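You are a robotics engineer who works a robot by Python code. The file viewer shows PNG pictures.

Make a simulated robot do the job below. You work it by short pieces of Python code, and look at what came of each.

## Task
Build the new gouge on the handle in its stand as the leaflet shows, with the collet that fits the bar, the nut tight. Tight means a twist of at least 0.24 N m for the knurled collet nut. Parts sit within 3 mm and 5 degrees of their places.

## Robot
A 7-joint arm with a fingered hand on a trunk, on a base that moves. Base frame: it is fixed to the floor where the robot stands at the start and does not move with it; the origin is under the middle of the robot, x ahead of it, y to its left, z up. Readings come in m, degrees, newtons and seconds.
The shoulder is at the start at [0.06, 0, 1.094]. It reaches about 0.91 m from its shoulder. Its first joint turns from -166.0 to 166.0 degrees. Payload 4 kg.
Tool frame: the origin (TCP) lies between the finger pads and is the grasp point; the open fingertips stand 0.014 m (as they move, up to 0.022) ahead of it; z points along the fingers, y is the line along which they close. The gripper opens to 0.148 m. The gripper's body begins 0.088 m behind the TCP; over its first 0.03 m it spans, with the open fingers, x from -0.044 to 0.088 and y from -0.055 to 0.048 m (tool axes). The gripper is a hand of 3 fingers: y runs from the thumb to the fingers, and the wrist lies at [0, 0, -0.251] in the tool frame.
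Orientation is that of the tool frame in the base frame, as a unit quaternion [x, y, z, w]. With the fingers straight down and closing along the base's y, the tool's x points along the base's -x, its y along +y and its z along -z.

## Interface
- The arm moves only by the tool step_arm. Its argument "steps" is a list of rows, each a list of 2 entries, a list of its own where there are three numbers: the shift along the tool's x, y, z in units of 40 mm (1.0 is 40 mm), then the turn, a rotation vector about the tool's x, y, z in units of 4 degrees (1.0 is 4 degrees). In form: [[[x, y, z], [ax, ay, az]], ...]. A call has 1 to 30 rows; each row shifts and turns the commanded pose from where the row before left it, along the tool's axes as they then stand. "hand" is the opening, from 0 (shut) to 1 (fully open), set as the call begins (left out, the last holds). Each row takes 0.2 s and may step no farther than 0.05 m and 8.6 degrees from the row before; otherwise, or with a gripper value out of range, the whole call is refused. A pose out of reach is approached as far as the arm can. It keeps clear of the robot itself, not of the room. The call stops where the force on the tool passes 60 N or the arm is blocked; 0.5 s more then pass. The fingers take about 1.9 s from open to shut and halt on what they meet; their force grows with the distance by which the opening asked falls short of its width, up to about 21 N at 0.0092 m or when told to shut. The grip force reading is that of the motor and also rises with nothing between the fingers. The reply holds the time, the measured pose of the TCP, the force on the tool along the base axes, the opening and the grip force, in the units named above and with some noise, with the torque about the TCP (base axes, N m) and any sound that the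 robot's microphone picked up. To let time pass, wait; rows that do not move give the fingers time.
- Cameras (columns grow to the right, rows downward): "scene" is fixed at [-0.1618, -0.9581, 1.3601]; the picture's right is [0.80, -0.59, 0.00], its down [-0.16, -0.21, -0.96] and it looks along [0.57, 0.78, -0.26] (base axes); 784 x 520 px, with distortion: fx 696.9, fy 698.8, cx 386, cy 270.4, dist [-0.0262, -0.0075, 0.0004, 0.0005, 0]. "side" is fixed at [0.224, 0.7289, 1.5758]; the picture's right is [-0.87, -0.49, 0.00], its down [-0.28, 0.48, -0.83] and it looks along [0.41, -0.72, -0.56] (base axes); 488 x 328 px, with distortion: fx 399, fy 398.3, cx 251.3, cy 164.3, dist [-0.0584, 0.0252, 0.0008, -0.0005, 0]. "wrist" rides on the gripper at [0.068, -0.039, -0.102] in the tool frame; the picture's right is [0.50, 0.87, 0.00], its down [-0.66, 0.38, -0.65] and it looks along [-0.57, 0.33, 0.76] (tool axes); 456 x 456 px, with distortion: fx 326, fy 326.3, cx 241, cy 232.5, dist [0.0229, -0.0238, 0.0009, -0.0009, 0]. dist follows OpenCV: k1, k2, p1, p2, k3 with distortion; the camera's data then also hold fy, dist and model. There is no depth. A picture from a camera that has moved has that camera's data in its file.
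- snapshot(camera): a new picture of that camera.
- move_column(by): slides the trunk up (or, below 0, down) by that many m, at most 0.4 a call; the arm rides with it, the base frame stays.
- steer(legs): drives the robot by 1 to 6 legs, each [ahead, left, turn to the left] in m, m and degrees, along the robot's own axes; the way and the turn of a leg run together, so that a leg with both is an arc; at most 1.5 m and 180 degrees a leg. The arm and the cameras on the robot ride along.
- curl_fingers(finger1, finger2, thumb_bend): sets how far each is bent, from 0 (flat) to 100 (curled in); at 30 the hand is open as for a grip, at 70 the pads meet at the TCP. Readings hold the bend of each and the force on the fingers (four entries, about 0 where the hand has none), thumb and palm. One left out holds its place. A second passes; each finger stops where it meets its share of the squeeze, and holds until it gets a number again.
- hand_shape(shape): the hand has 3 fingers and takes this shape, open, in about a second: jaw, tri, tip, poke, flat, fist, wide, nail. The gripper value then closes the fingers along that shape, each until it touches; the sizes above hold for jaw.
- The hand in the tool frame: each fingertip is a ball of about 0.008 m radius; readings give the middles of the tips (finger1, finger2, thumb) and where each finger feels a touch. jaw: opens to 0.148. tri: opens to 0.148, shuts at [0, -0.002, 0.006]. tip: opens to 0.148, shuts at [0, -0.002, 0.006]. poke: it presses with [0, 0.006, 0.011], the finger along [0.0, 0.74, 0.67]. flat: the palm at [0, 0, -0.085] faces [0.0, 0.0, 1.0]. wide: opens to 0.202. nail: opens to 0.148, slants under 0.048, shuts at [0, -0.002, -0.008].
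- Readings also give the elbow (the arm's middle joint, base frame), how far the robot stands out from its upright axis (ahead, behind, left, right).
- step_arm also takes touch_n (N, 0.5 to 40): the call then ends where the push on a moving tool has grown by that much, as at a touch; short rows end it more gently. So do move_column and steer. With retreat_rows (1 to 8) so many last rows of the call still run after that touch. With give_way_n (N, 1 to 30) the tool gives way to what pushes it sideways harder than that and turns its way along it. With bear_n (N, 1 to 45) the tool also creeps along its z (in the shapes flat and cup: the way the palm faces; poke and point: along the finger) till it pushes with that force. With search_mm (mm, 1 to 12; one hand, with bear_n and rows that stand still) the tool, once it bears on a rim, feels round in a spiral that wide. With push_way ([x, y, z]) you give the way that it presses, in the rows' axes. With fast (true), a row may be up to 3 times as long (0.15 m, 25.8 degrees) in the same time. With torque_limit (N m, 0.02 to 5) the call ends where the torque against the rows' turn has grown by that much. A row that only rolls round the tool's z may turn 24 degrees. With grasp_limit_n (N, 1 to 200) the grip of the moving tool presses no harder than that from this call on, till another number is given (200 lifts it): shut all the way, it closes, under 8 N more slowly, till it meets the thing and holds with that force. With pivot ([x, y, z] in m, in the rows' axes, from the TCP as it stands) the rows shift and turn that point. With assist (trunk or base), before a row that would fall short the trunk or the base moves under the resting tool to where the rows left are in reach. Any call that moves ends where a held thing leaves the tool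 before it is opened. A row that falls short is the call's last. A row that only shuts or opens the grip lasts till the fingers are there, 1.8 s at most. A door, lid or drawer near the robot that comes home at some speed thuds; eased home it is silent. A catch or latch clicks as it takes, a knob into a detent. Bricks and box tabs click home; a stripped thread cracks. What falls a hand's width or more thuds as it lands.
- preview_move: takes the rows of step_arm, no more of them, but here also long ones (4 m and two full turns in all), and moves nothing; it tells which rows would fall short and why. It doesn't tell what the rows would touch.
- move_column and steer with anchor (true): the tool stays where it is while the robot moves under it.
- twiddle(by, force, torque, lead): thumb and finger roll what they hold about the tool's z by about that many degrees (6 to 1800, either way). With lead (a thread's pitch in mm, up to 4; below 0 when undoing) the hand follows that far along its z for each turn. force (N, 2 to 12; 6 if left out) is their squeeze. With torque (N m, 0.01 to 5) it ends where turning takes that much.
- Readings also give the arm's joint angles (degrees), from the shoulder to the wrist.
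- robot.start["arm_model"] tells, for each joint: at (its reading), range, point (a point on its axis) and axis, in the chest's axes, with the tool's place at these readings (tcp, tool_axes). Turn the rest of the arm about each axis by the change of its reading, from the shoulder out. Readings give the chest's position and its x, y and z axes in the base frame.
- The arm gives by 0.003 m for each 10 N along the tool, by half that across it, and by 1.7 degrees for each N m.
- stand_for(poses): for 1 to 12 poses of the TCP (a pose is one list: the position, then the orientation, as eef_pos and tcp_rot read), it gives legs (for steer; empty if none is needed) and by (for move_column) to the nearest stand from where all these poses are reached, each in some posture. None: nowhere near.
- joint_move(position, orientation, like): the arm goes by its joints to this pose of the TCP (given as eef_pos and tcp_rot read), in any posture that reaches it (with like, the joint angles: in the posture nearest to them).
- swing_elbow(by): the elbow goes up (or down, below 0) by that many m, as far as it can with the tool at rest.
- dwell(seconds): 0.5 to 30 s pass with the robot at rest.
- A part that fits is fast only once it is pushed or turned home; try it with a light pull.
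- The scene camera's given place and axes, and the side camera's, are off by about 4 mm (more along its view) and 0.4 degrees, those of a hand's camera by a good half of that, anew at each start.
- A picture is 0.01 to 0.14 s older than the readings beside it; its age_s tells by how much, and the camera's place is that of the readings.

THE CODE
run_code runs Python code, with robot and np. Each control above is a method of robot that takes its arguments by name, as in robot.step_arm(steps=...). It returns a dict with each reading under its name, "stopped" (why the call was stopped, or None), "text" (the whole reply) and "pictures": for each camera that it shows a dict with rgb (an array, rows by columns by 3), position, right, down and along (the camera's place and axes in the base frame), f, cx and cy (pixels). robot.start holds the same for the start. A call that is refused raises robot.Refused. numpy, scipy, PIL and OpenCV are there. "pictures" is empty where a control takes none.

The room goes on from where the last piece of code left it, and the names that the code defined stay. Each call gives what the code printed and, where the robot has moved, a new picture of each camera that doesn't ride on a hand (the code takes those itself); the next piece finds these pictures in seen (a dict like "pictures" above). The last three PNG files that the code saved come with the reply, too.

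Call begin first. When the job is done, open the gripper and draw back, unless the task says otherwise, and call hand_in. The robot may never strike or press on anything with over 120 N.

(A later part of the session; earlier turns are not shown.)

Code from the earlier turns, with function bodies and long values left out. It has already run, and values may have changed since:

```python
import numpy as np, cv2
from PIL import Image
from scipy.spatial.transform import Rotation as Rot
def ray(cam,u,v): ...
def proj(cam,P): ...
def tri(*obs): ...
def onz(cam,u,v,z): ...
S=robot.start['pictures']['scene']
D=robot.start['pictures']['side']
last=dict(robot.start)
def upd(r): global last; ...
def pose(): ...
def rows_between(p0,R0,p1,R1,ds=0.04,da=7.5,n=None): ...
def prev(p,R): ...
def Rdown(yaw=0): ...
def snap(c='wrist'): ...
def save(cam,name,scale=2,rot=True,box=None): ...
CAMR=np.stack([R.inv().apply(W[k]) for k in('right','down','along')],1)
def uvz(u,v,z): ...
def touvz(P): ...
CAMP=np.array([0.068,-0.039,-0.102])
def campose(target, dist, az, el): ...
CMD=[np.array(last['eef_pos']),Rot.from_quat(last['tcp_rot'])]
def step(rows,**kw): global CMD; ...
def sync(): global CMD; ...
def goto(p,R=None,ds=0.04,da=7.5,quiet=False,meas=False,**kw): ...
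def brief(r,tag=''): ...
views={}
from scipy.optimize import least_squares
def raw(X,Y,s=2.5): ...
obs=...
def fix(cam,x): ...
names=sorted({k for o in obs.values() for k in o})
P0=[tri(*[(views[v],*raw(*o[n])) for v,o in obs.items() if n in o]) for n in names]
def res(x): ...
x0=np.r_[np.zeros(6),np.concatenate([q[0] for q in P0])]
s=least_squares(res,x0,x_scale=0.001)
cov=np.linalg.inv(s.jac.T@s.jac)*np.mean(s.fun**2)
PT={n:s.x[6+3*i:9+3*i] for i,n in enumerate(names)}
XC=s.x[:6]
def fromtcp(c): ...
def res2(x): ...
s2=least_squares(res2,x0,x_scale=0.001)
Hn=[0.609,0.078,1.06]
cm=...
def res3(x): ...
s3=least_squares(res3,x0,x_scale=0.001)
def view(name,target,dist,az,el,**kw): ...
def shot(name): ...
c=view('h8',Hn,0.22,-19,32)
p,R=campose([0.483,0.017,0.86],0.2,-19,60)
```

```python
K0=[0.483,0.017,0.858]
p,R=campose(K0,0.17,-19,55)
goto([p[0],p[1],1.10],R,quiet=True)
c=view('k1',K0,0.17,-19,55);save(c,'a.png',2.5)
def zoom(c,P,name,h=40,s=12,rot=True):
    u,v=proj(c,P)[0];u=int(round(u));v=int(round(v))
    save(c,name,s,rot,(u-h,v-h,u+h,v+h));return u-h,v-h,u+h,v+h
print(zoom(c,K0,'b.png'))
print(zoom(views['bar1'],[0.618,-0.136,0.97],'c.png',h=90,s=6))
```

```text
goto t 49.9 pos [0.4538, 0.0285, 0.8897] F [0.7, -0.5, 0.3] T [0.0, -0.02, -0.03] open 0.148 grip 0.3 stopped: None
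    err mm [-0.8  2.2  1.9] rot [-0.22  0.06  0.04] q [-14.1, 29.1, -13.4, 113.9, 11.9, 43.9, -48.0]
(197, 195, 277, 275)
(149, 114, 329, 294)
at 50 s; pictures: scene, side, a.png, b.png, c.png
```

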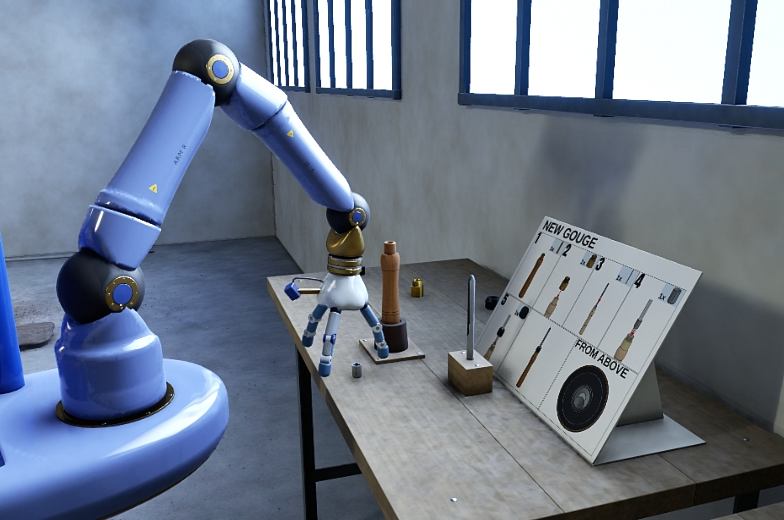

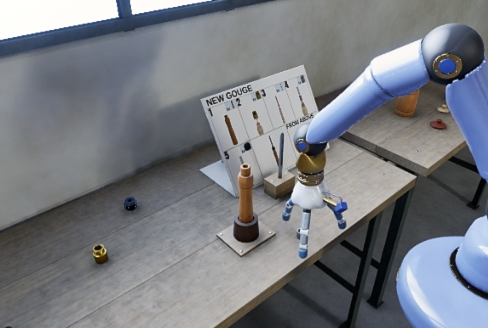

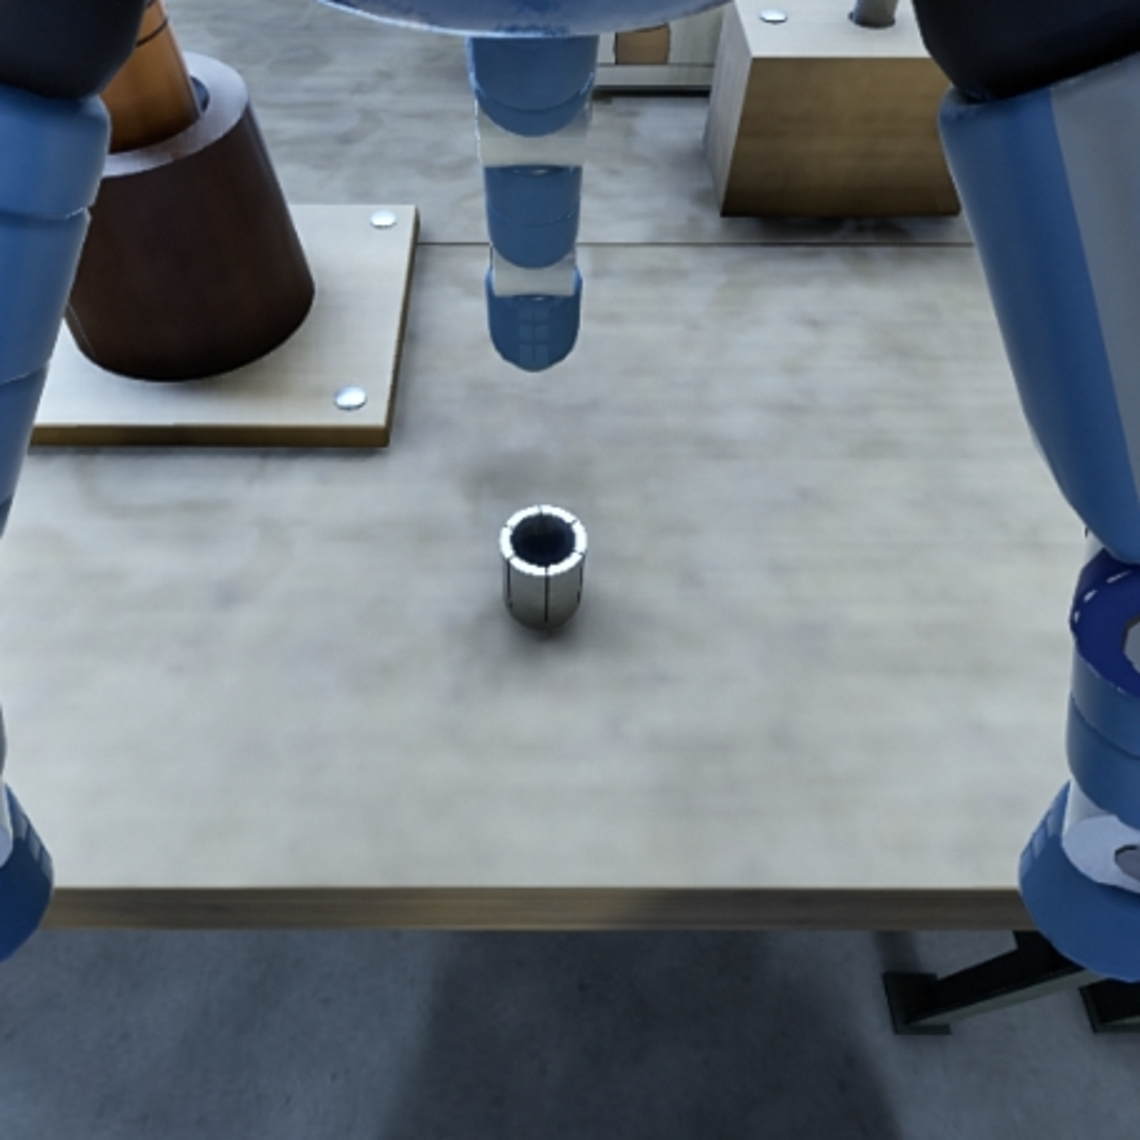

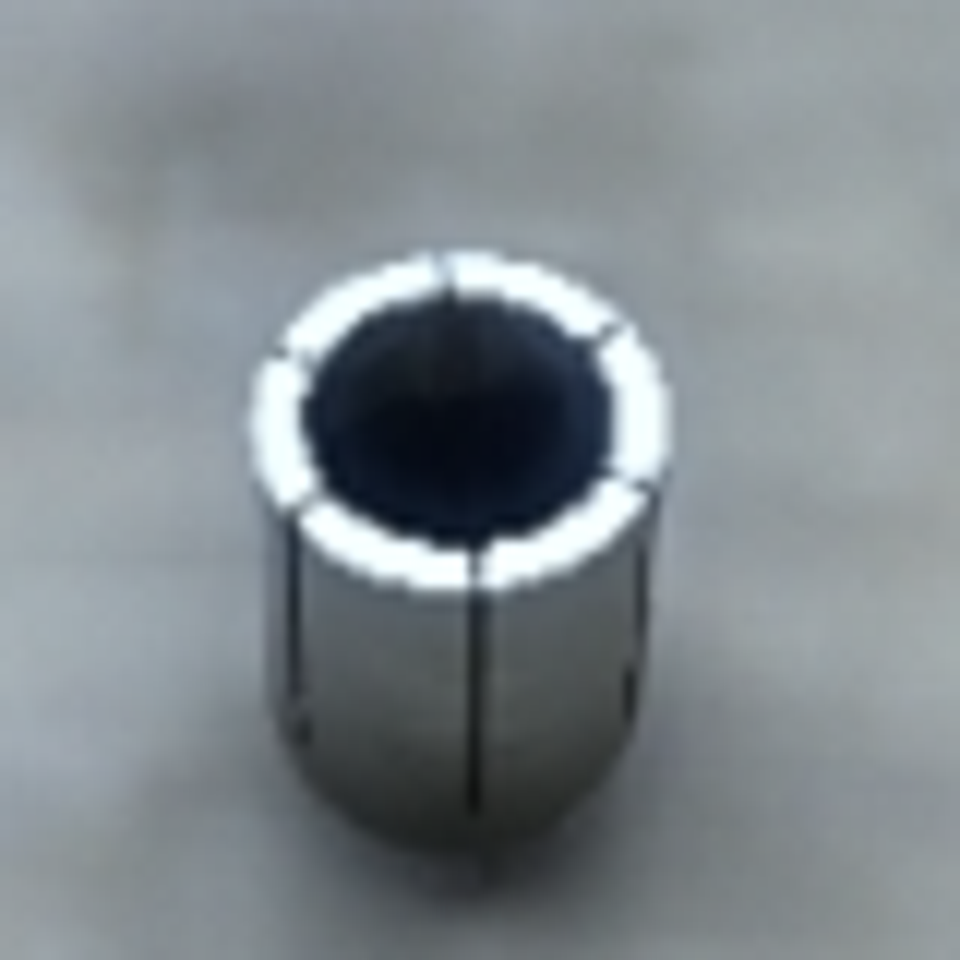

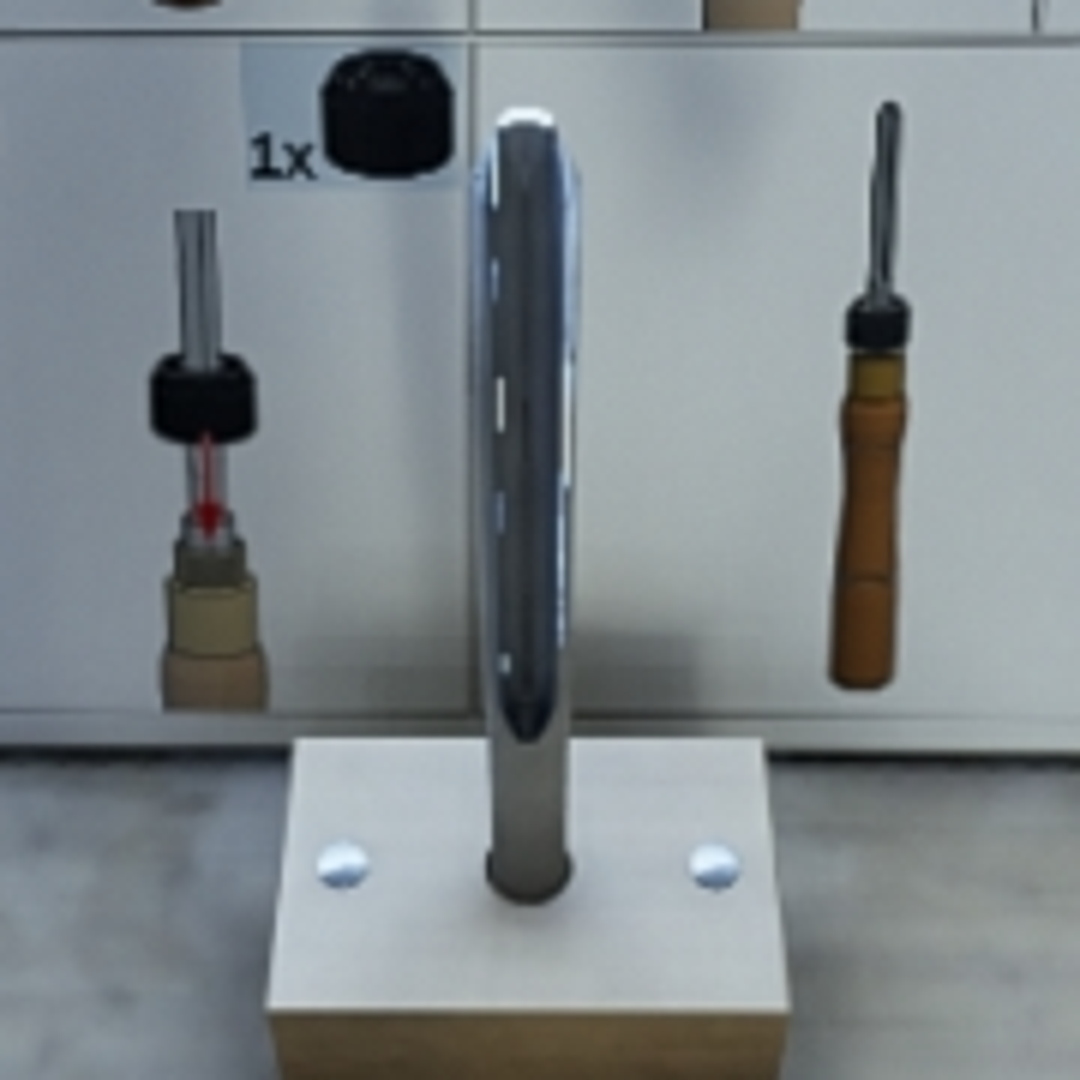

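```python
obs['h8']=dict(A=(391,1119),B=(669,1119),C=(419,919),D=(643,919),H=(530.5,562),E=(902,785),F=(1034,785),N=(293,568))
obs['k1']=dict(B=(350,397),D=(383,218),E=(773,16),K=(543,539.5))
def bundle(obs,verbose=True,posesd=0.0008,rotsd=0.002):
    names=sorted({k for o in obs.values() for k in o});vs=list(obs)
    P0=[tri(*[(views[v],*raw(*o[n])) for v,o in obs.items() if n in o])[0] for n in names]
    nP=len(names)*3
    def res(x):
        r=[]
        for j,(v,o) in enumerate(obs.items()):
            c=fix(fix(views[v],x[6+nP+6*j:12+nP+6*j]),x)
            for n,uv in o.items():
                i=names.index(n);r+=list((proj(c,x[6+3*i:9+3*i])[0]-raw(*uv))/0.3)
        e=x[6+nP:].reshape(-1,6)
        return np.r_[r,x[:3]/0.002,x[3:6]/0.004,(e[:,:3]/posesd).ravel(),(e[:,3:]/rotsd).ravel()]
    s=least_squares(res,np.r_[np.zeros(6),np.concatenate(P0),np.zeros(6*len(vs))],x_scale=0.001)
    cov=np.linalg.inv(s.jac.T@s.jac);sd=np.sqrt(np.diag(cov))
    PT={n:s.x[6+3*i:9+3*i] for i,n in enumerate(names)}
    if verbose:
        print('chi2',(s.fun**2).sum(),'dof',len(s.fun)-len(s.x),s.x[:3]*1000,np.degrees(s.x[3:6]),sd[:6]*1000)
        for i,n in enumerate(names):print(n,PT[n].round(4),touvz(PT[n]).round(4),(sd[6+3*i:9+3*i]*1000).round(1))
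        print((s.x[6+nP:].reshape(-1,6)*1000).round(1))
    return s.x[:6],PT
XC,PT=bundle(obs)
p,R=CMD
goto([0.42,-0.05,1.15],Rdown(-49))
for sh in ['jaw','tri','tip','nail']:
    r=upd(robot.hand_shape(shape=sh));print(sh,r['bend'],r['fingertips'],r['opening'])
    for h in [0.5,0.3,0.2,0.1]:
        r=step([[[0,0,0],[0,0,0]]],hand=h);print('  ',h,r['opening'],r['bend'],r['fingertips'])
    globals()['im_'+sh]=snap('scene')
ims=[globals()['im_'+sh] for sh in ['jaw','tri','tip','nail']]
u,v=proj(ims[0],CMD[0])[0].astype(int)
Image.fromarray(np.hstack([i['rgb'][v-110:v+30,u-55:u+45] for i in ims])).resize((1600,560),Image.BICUBIC).save('a.png')
save(snap(),'b.png',2)
```

```text
chi2 33.79849269615921 dof 63 [-0.43913529  0.82804611  0.08170303] [-0.22644202  0.03306836  0.12734315] [0.524721   1.19486286 1.42977194 2.08556109 2.09551107 2.20168491]
A [0.5858 0.1399 0.8502] [0.5072 0.3247 0.8502] [0.5 0.5 2.1]
B [0.5535 0.0454 0.8497] [0.5078 0.2249 0.8497] [0.5 0.4 2.1]
C [0.6612 0.1136 0.8496] [0.5871 0.3248 0.8496] [0.6 0.5 2.2]
D [0.6286 0.0194 0.8503] [0.5873 0.2251 0.8503] [0.5 0.5 2.1]
E [ 0.6273 -0.1068  0.8916] [0.6276 0.1055 0.8916] [0.7 0.7 2.1]
F [ 0.6078 -0.1638  0.8915] [0.6278 0.0452 0.8915] [0.9 1.  2.2]
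H [0.607  0.0797 1.061 ] [0.547  0.2749 1.061 ] [0.4 0.4 1.7]
K [0.4828 0.0171 0.8654] [0.4503 0.175  0.8654] [0.6 0.6 2.1]
N [0.9471 0.1415 0.8695] [0.8479 0.4451 0.8695] [3.  1.2 3.1]
[[ 0.7  0.1  0.   0.3  0.8  2.1]
 [ 0.6 -0.4  1.3 -0.   0.5  0.1]
 [-0.2  0.2 -0.4  0.   1.7  0.4]
 [-0.3  0.4 -0.3 -1.3 -1.1 -1.1]
 [ 0.4  0.2 -0.6  1.2 -0.9  0.5]
 [-0.2 -0.1  0.2  0.2 -0.3 -1.2]
 [-0.8 -0.4 -0.  -1.5  0.2 -0.3]
 [-0.2  0.1 -0.2 -0.  -0.7  0.1]]
goto t 52.2 pos [0.4192, -0.0467, 1.1514] F [0.0, 0.2, 0.3] T [-0.04, 0.0, -0.03] open 0.148 grip 0.0 stopped: None
    err mm [-0.8  3.3  1.4] rot [-0.16  0.2   0.23] q [-10.9, 0.4, -18.4, 101.2, 0.0, 78.6, -48.7]
jaw [30.0, 30.0, 30.0] [[0.0709, 0.0418, 0.0059], [-0.071, 0.041, 0.0061], [0.0, -0.0818, 0.0061]] 0.148
   0.5 0.0719 [52.0, 52.0, 49.0] [[0.0361, 0.0206, 0.0049], [-0.0361, 0.0212, 0.004], [-0.0003, -0.0446, 0.0051]]
   0.3 0.0444 [59.0, 59.0, 58.0] [[0.0245, 0.0137, 0.0063], [-0.0253, 0.0147, 0.0062], [0.0, -0.0293, 0.0046]]
   0.2 0.0281 [65.0, 65.0, 62.0] [[0.0142, 0.009, 0.0036], [-0.016, 0.0089, 0.0053], [0.0009, -0.0204, 0.0047]]
   0.1 0.0166 [68.0, 68.0, 66.0] [[0.0114, 0.0073, 0.005], [-0.0123, 0.0079, 0.0046], [0.0006, -0.0143, 0.0049]]
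tri [31.0, 30.0, 32.0] [[0.07, 0.0395, 0.0071], [-0.0696, 0.0403, 0.0072], [0.0002, -0.0806, 0.0067]] 0.1408
   0.5 0.0734 [50.0, 50.0, 50.0] [[0.0388, 0.022, 0.0059], [-0.0375, 0.0221, 0.006], [-0.0001, -0.0449, 0.0058]]
   0.3 0.0442 [59.0, 59.0, 58.0] [[0.025, 0.0143, 0.0046], [-0.0241, 0.0145, 0.0065], [-0.0001, -0.0305, 0.0058]]
   0.2 0.0306 [63.0, 63.0, 61.0] [[0.0171, 0.011, 0.0051], [-0.0173, 0.0099, 0.0053], [0.0005, -0.0228, 0.0047]]
   0.1 0.016 [70.0, 70.0, 66.0] [[0.0084, 0.0047, 0.0025], [-0.0086, 0.0053, 0.0028], [-0.0011, -0.0119, 0.0031]]
tip [31.0, 31.0, 32.0] [[0.0701, 0.0401, 0.0066], [-0.0693, 0.0395, 0.0061], [0.0007, -0.0814, 0.0057]] 0.1395
   0.5 0.0719 [51.0, 51.0, 50.0] [[0.0371, 0.0219, 0.0063], [-0.0369, 0.0204, 0.0062], [0.0002, -0.0437, 0.0051]]
   0.3 0.0444 [58.0, 59.0, 58.0] [[0.0262, 0.0152, 0.0057], [-0.0248, 0.0145, 0.006], [-0.0006, -0.0299, 0.0061]]
   0.2 0.0291 [65.0, 65.0, 62.0] [[0.0165, 0.0084, 0.0032], [-0.0165, 0.009, 0.004], [0.0002, -0.0203, 0.0053]]
   0.1 0.0158 [68.0, 68.0, 66.0] [[0.0109, 0.0063, 0.0044], [-0.011, 0.0069, 0.0039], [-0.0005, -0.0135, 0.0052]]
nail [31.0, 31.0, 32.0] [[0.0695, 0.0395, 0.0077], [-0.0685, 0.0404, 0.0055], [-0.0005, -0.0807, 0.007]] 0.1403
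   0.5 0.0731 [51.0, 51.0, 50.0] [[0.038, 0.0228, 0.0061], [-0.0376, 0.0215, 0.0061], [0.0003, -0.0453, 0.0056]]
   0.3 0.0467 [63.0, 62.0, 51.0] [[0.0244, 0.0145, -0.0092], [-0.0257, 0.0148, -0.0083], [0.0001, -0.0294, -0.0074]]
   0.2 0.0287 [69.0, 69.0, 55.0] [[0.0167, 0.01, -0.0094], [-0.0178, 0.0097, -0.0088], [0.001, -0.0224, -0.0089]]
   0.1 0.014 [72.0, 72.0, 60.0] [[0.0134, 0.0078, -0.0081], [-0.0126, 0.0084, -0.0085], [0.0004, -0.0158, -0.0077]]
at 80 s; pictures: scene, side, a.png, b.png
```

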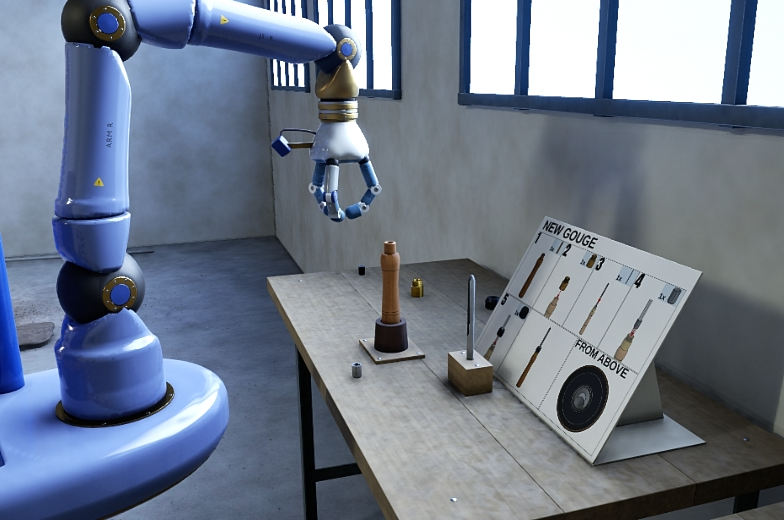

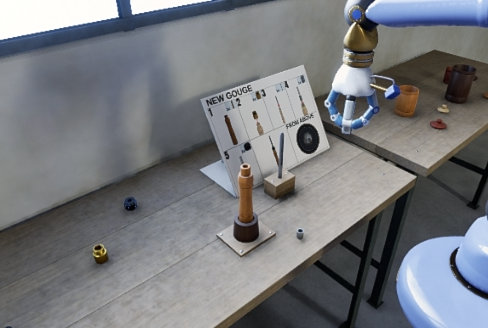

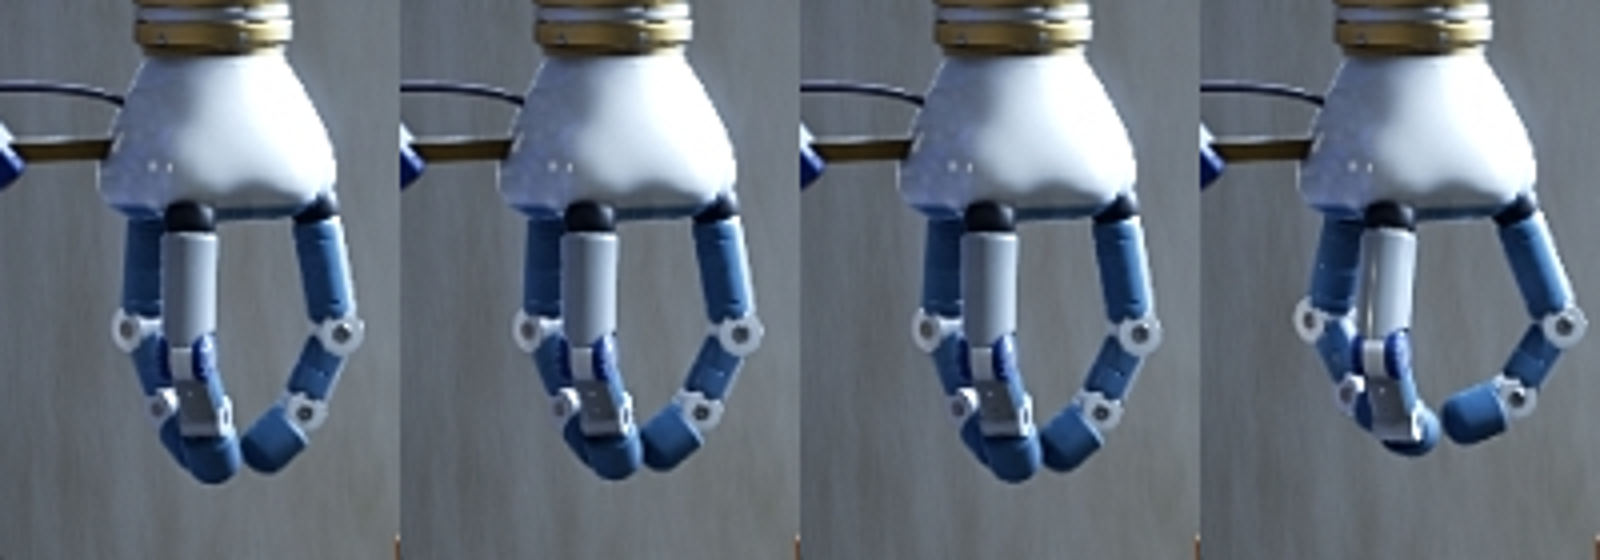

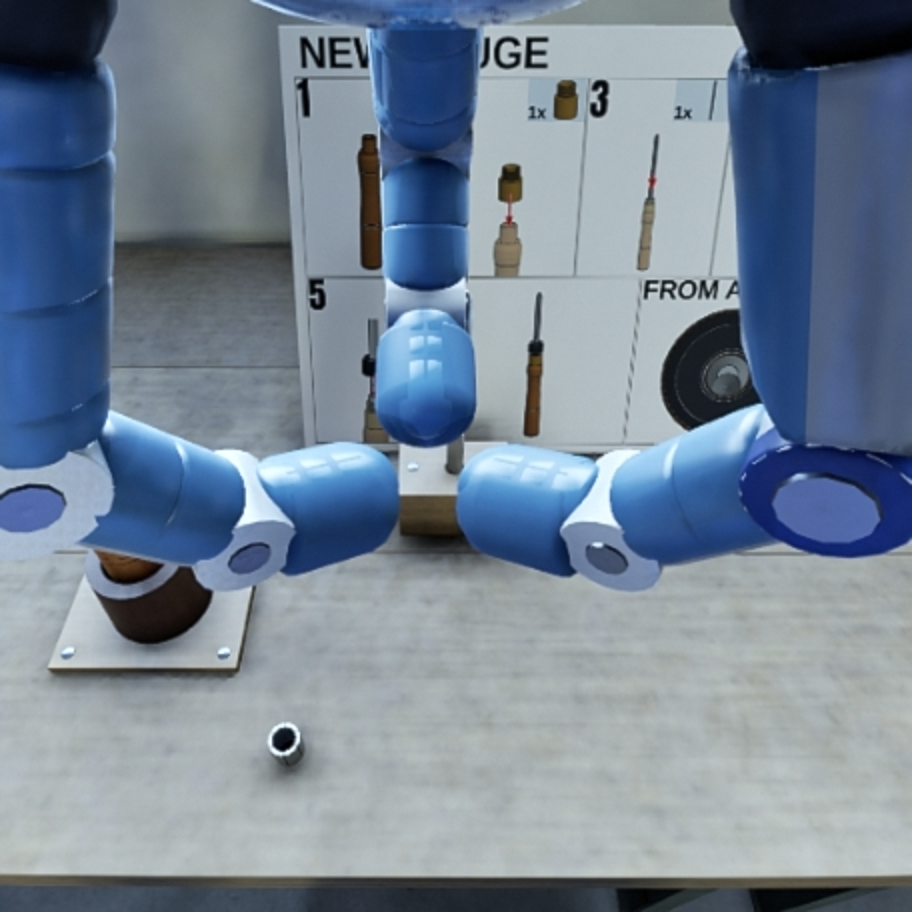

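```python
r=upd(robot.hand_shape(shape='jaw'))
print(last['stands out'])
for c,u,v in [(S,229.5,410),(D,396.5,285),(S,200,472),(S,190,361)]:
    o,d=ray(c,u,v);t=-(o[:2]@d[:2])/(d[:2]@d[:2]);print((o+t*d).round(3),np.linalg.norm((o+t*d)[:2]))
c=views['h6']
print('badge',onz(c,*raw(667,340),0.85))
k=views['k1'];print('table edge',touvz(onz(k,*raw(540,888),0.842)),touvz(onz(k,*raw(100,888),0.842)),touvz(onz(k,*raw(1000,888),0.842)))
print('wall',touvz(onz(views['h8'],*raw(300,510),0.842)))
# chest outline at z
for z in (0.85,0.88):
    print(z,[onz(S,u,v,z)[:2].round(3).tolist() for u,v in [(229,410),(222,435),(205,455),(170,478),(100,500)]])
    print(z,[onz(D,u,v,z)[:2].round(3).tolist() for u,v in [(397,285),(400,265),(410,248),(430,238),(402,310)]])
Image.fromarray(np.vstack([S['rgb'][300:520,0:400]])).resize((1200,660)).save('a.png')
```

```text
[0.505, 0.285, 0.328, 0.261]
[ 0.202 -0.084  0.899] 0.21864274666441091
[0.23  0.002 0.794] 0.2298445994270637
[ 0.16  -0.057  0.799] 0.17000498872376252
[ 0.159 -0.057  0.976] 0.16887170884354755
badge [0.21471794 0.03571008 0.85      ]
table edge [0.38670284 0.17589769 0.842     ] [0.38629889 0.25585237 0.842     ] [0.38732647 0.09215826 0.842     ]
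wall [0.97435717 0.47573322 0.842     ]
0.85 [[0.24, 0.009], [0.197, -0.061], [0.154, -0.1], [0.093, -0.129], [0.003, -0.127]]
0.85 [[0.228, 0.053], [0.236, -0.011], [0.227, -0.08], [0.188, -0.142], [0.203, 0.115]]
0.88 [[0.216, -0.048], [0.176, -0.114], [0.135, -0.151], [0.078, -0.178], [-0.007, -0.176]]
0.88 [[0.228, 0.081], [0.236, 0.02], [0.226, -0.046], [0.19, -0.106], [0.204, 0.141]]
at 80 s; pictures: scene, side, a.png
```

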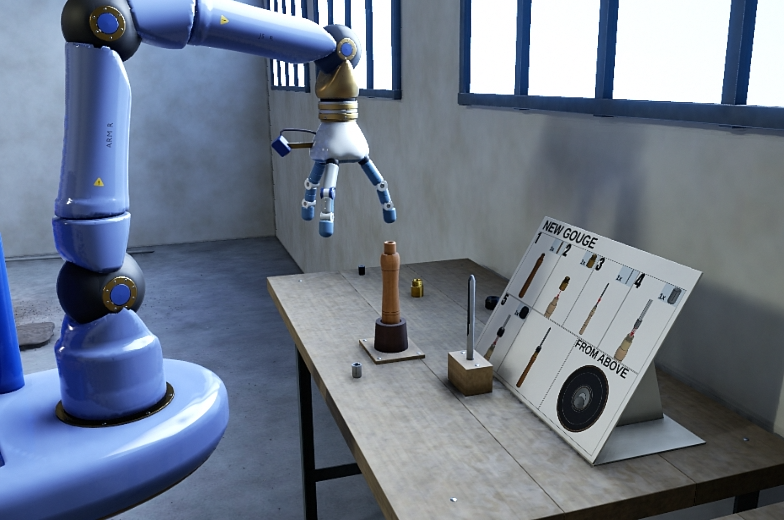

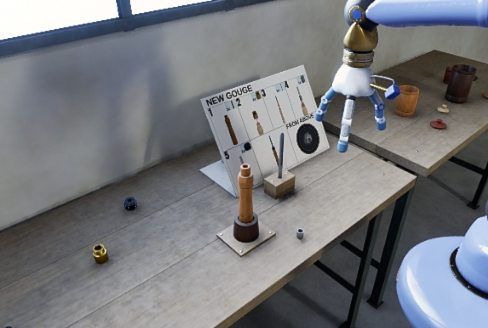

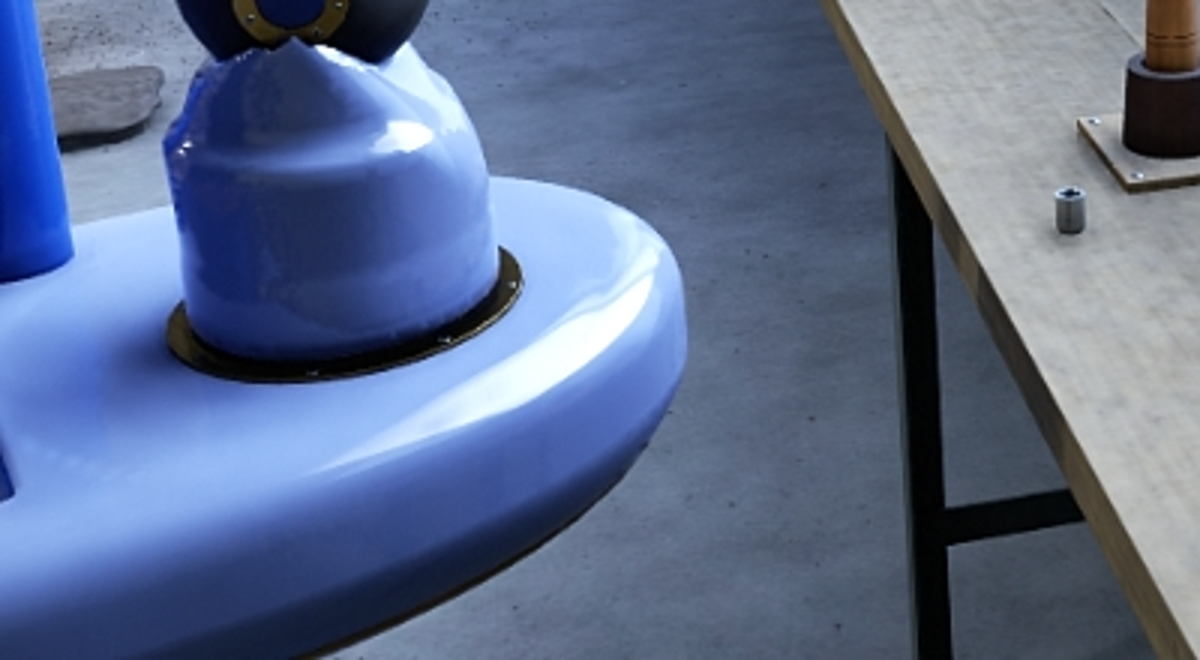

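```python
goto([0.42,0.0,1.2],Rdown(-30),quiet=True)
r=upd(robot.steer(legs=[[0,0,-19.2],[0,0.40,0]]));brief(r);print(r['robot x, y, heading'],touvz(r['chest position']))
r=upd(robot.steer(legs=[[0.09,0,0]]));brief(r);print(r['robot x, y, heading'],touvz(r['chest position']),r['stands out'])
sync()
c=shot('m1');save(c,'a.png',2.5)
```

```text
t 85.9 pos [0.5291, 0.2441, 1.2009] F [0.5, 0.3, 0.6] T [-0.03, 0.0, 0.0] open 0.1469 grip 0.1 stopped: None
[0.1312, 0.382, -19.2] [-2.75428059e-04  4.04297940e-01  1.09420000e+00]
 t 87.4 pos [0.6155, 0.2137, 1.2014] F [0.4, -0.2, 0.5] T [-0.03, 0.02, 0.01] open 0.1469 grip 0.1 stopped: None
[0.2167, 0.3506, -19.3] [0.09161644 0.40283684 1.0947    ] [0.51, 0.334, 0.328, 0.328]
at 88 s; pictures: scene, side, a.png
```

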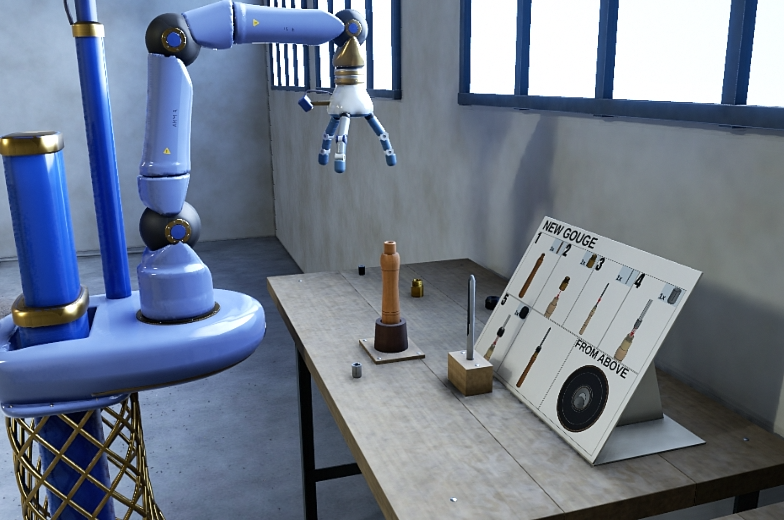

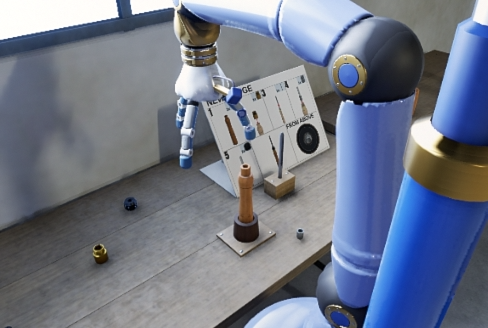

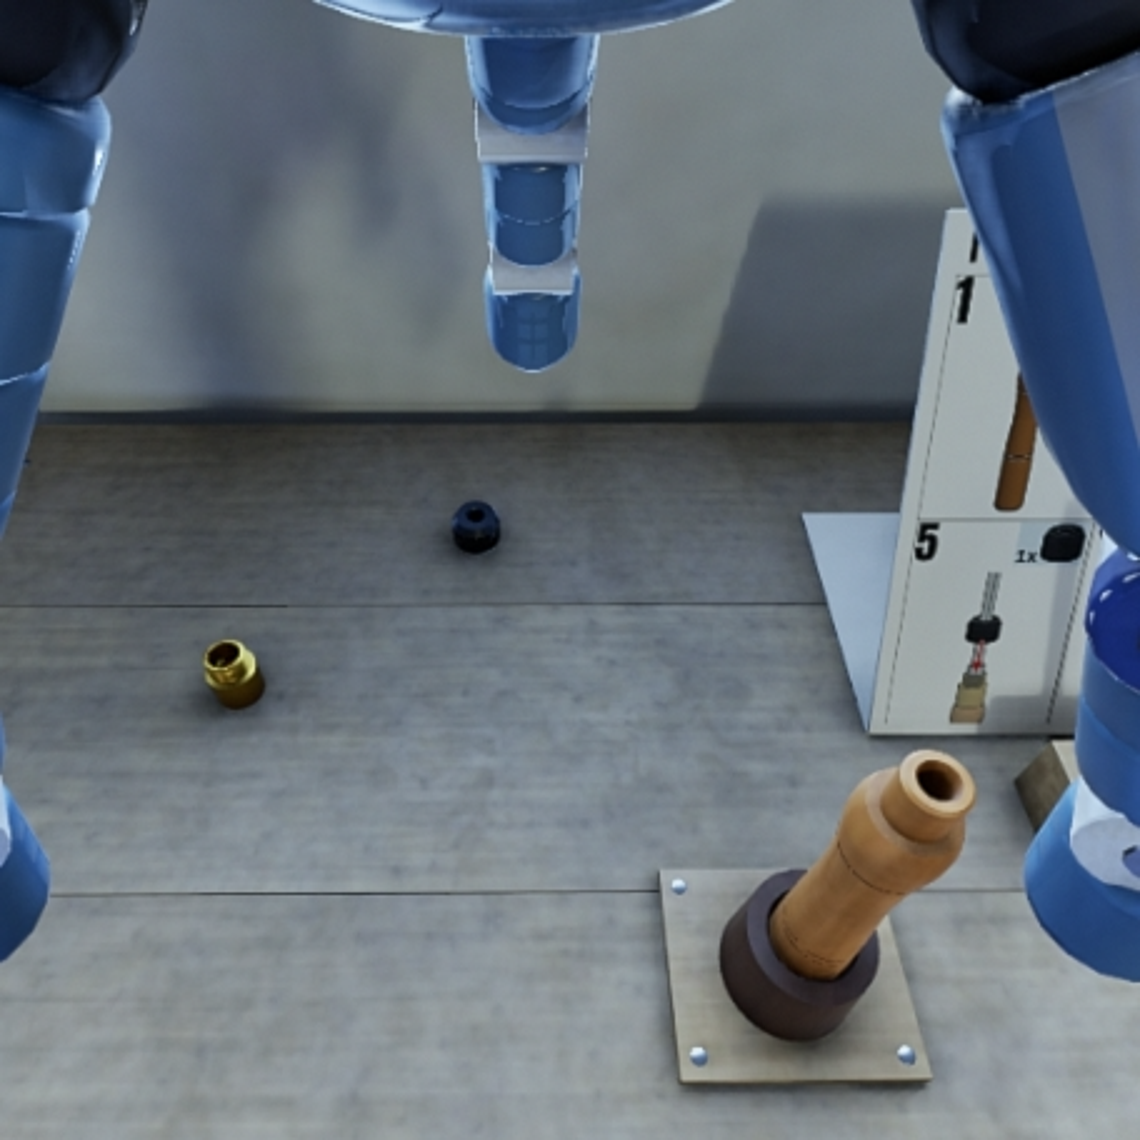

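```python
def disp(c,P,s=2.5):
    q=proj(fix(c,XC),P);return ((456-0.5-q)*s).round(1)
obs['m1']=dict(A=(698,1056),B=(906,1054),C=(679,887),H=(939,778),N=(476,514))
for n,uv in obs['m1'].items():print(n,uv,disp(c,PT[n]))
Fe=tri((fix(c,XC),*raw(223,656)),(S,417.5,279.5),(D,99,247));print(Fe)
BK=tri((fix(views['h2'],XC),*raw(351,223)),(S,361.6,266.5),(D,8,327));print(BK, onz(fix(views['h2'],XC),*raw(351,223),0.865))
bk=onz(fix(views['h2'],XC),*raw(351,223),0.865)
p,R=campose(bk,0.2,5,50);goto(p+[0,0,0.1],R,quiet=True)
c=view('bk',bk,0.2,5,50);zoom(c,bk,'a.png',h=50,s=8)
p,R=campose(Fe[0],0.19,-10,50);goto(CMD[0]+[0,0,0.05],quiet=True);goto(p+[0,0,0.03],R,quiet=True)
c=view('fe1',Fe[0],0.19,-10,50);save(c,'b.png',2.5)
zoom(c,Fe[0]-[0,0,0.015],'c.png',h=60,s=8)
```

```text
A (698, 1056) [[ 699.  1054.1]]
B (906, 1054) [[ 906.  1052.6]]
C (679, 887) [[679.2 885. ]]
H (939, 778) [[938.1 780.5]]
N (476, 514) [[478.4 514.9]]
(array([0.8757, 0.3241, 0.8835]), [0.0058, 0.0055, 0.0016])
(array([0.8771, 0.5653, 0.8681]), [0.0044, 0.0036, 0.0019]) [0.87721309 0.57381557 0.865     ]
goto t 92.4 pos [0.8248, 0.5675, 0.916] F [-0.1, -0.4, -0.4] T [0.03, 0.01, 0.0] open 0.1469 grip 0.0 stopped: None
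    err mm [-1.  -1.3  0.9] rot [-0.18  0.11 -0.28] q [-41.2, 53.5, 2.7, 60.5, -2.3, 66.9, -40.5]
goto t 96.5 pos [0.8302, 0.332, 0.9248] F [-0.1, -0.1, 0.6] T [0.0, 0.0, 0.01] open 0.1469 grip 0.1 stopped: None
    err mm [-0.9  0.5 -1.2] rot [ 0.09  0.12 -0.12] q [-19.6, 44.5, -0.1, 76.0, 0.1, 60.5, -49.9]
at 97 s; pictures: scene, side, a.png, b.png, c.png
```

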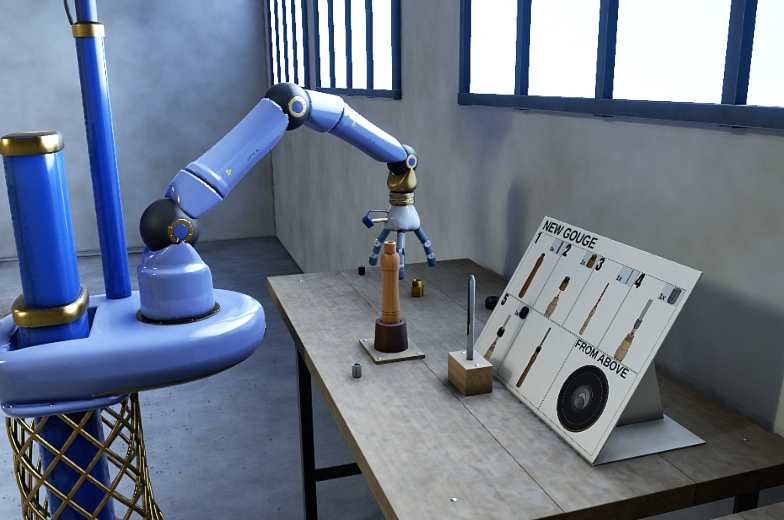

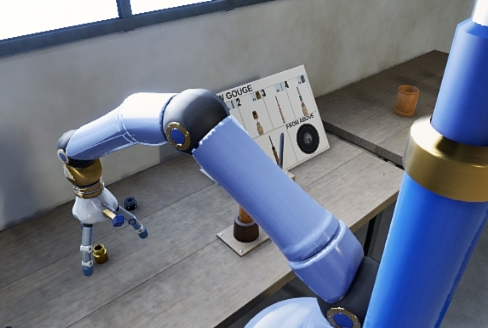

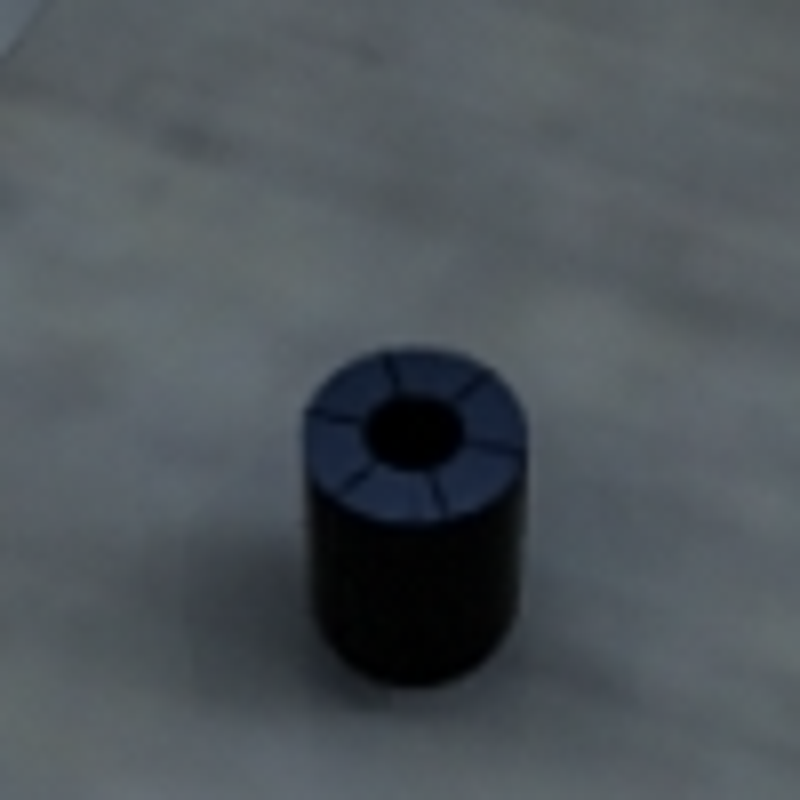

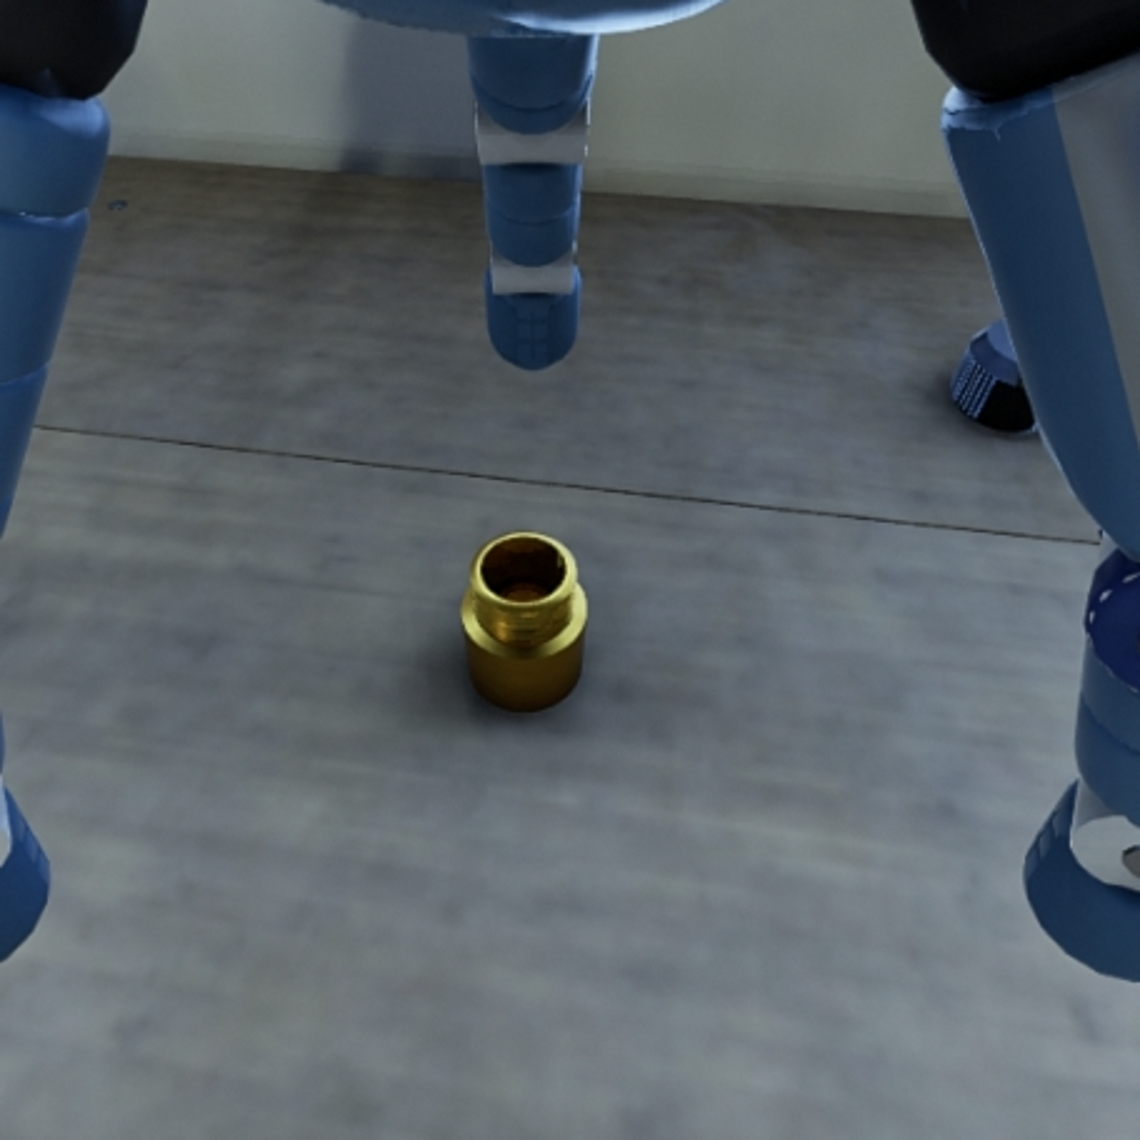

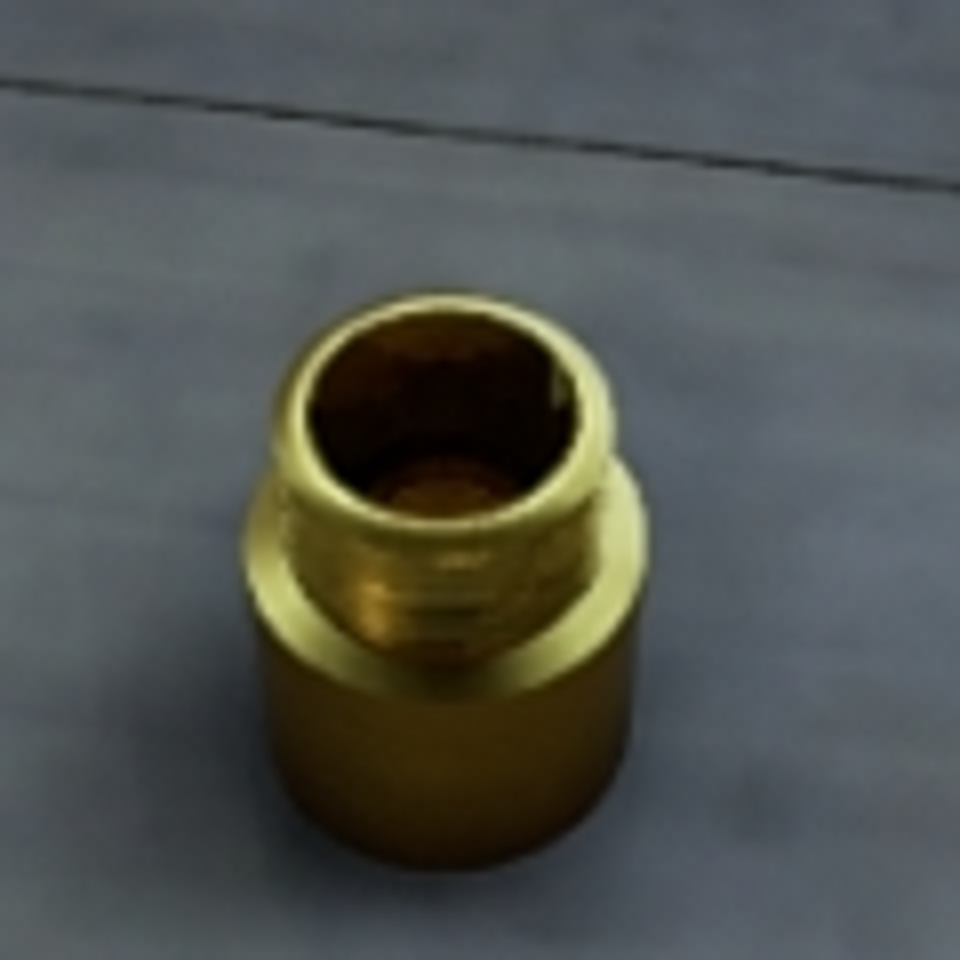

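```python
c=view('fe2',Fe[0],0.19,60,50);save(c,'a.png',2.5)
c=view('fe3',Fe[0],0.19,-70,50);save(c,'b.png',2.5)
p,R=campose(PT['N'],0.19,-19,35);prev(p,R)
c=view('n1',PT['N'],0.19,-19,35);save(c,'c.png',2.5)
```

```text
goto t 99.3 pos [0.8529, 0.2853, 0.9265] F [0.2, 0.3, 1.5] T [-0.04, 0.02, -0.01] open 0.1469 grip 0.1 stopped: None
    err mm [-0.6  0.6  0.5] rot [ 0.21  0.04 -0.08] q [-7.5, 49.0, 13.7, 68.7, -12.2, 63.9, -117.3]
goto t 103.9 pos [0.8594, 0.3658, 0.9255] F [-0.4, -0.8, -1.0] T [0.0, 0.0, 0.0] open 0.1469 grip 0.0 stopped: None
    err mm [-0.4 -0.6 -0.5] rot [ 0.06  0.1  -0.13] q [-29.5, 50.1, -13.0, 66.4, 11.9, 65.2, 6.8]
every row is in reach
fingertips at the last pose, as now bent (base frame): [[0.882, 0.238, 0.884], [0.971, 0.133, 0.915], [0.836, 0.104, 0.885]]
goto t 106.5 pos [0.8958, 0.1594, 0.8992] F [-0.3, -0.3, 0.3] T [0.0, 0.01, 0.02] open 0.1469 grip 0.0 stopped: None
    err mm [0.5 0.6 0.4] rot [ 0.4  -0.05  0.03] q [-4.9, 51.4, -1.4, 69.2, 0.4, 45.3, -56.3]
at 107 s; pictures: scene, side, a.png, b.png, c.png
```

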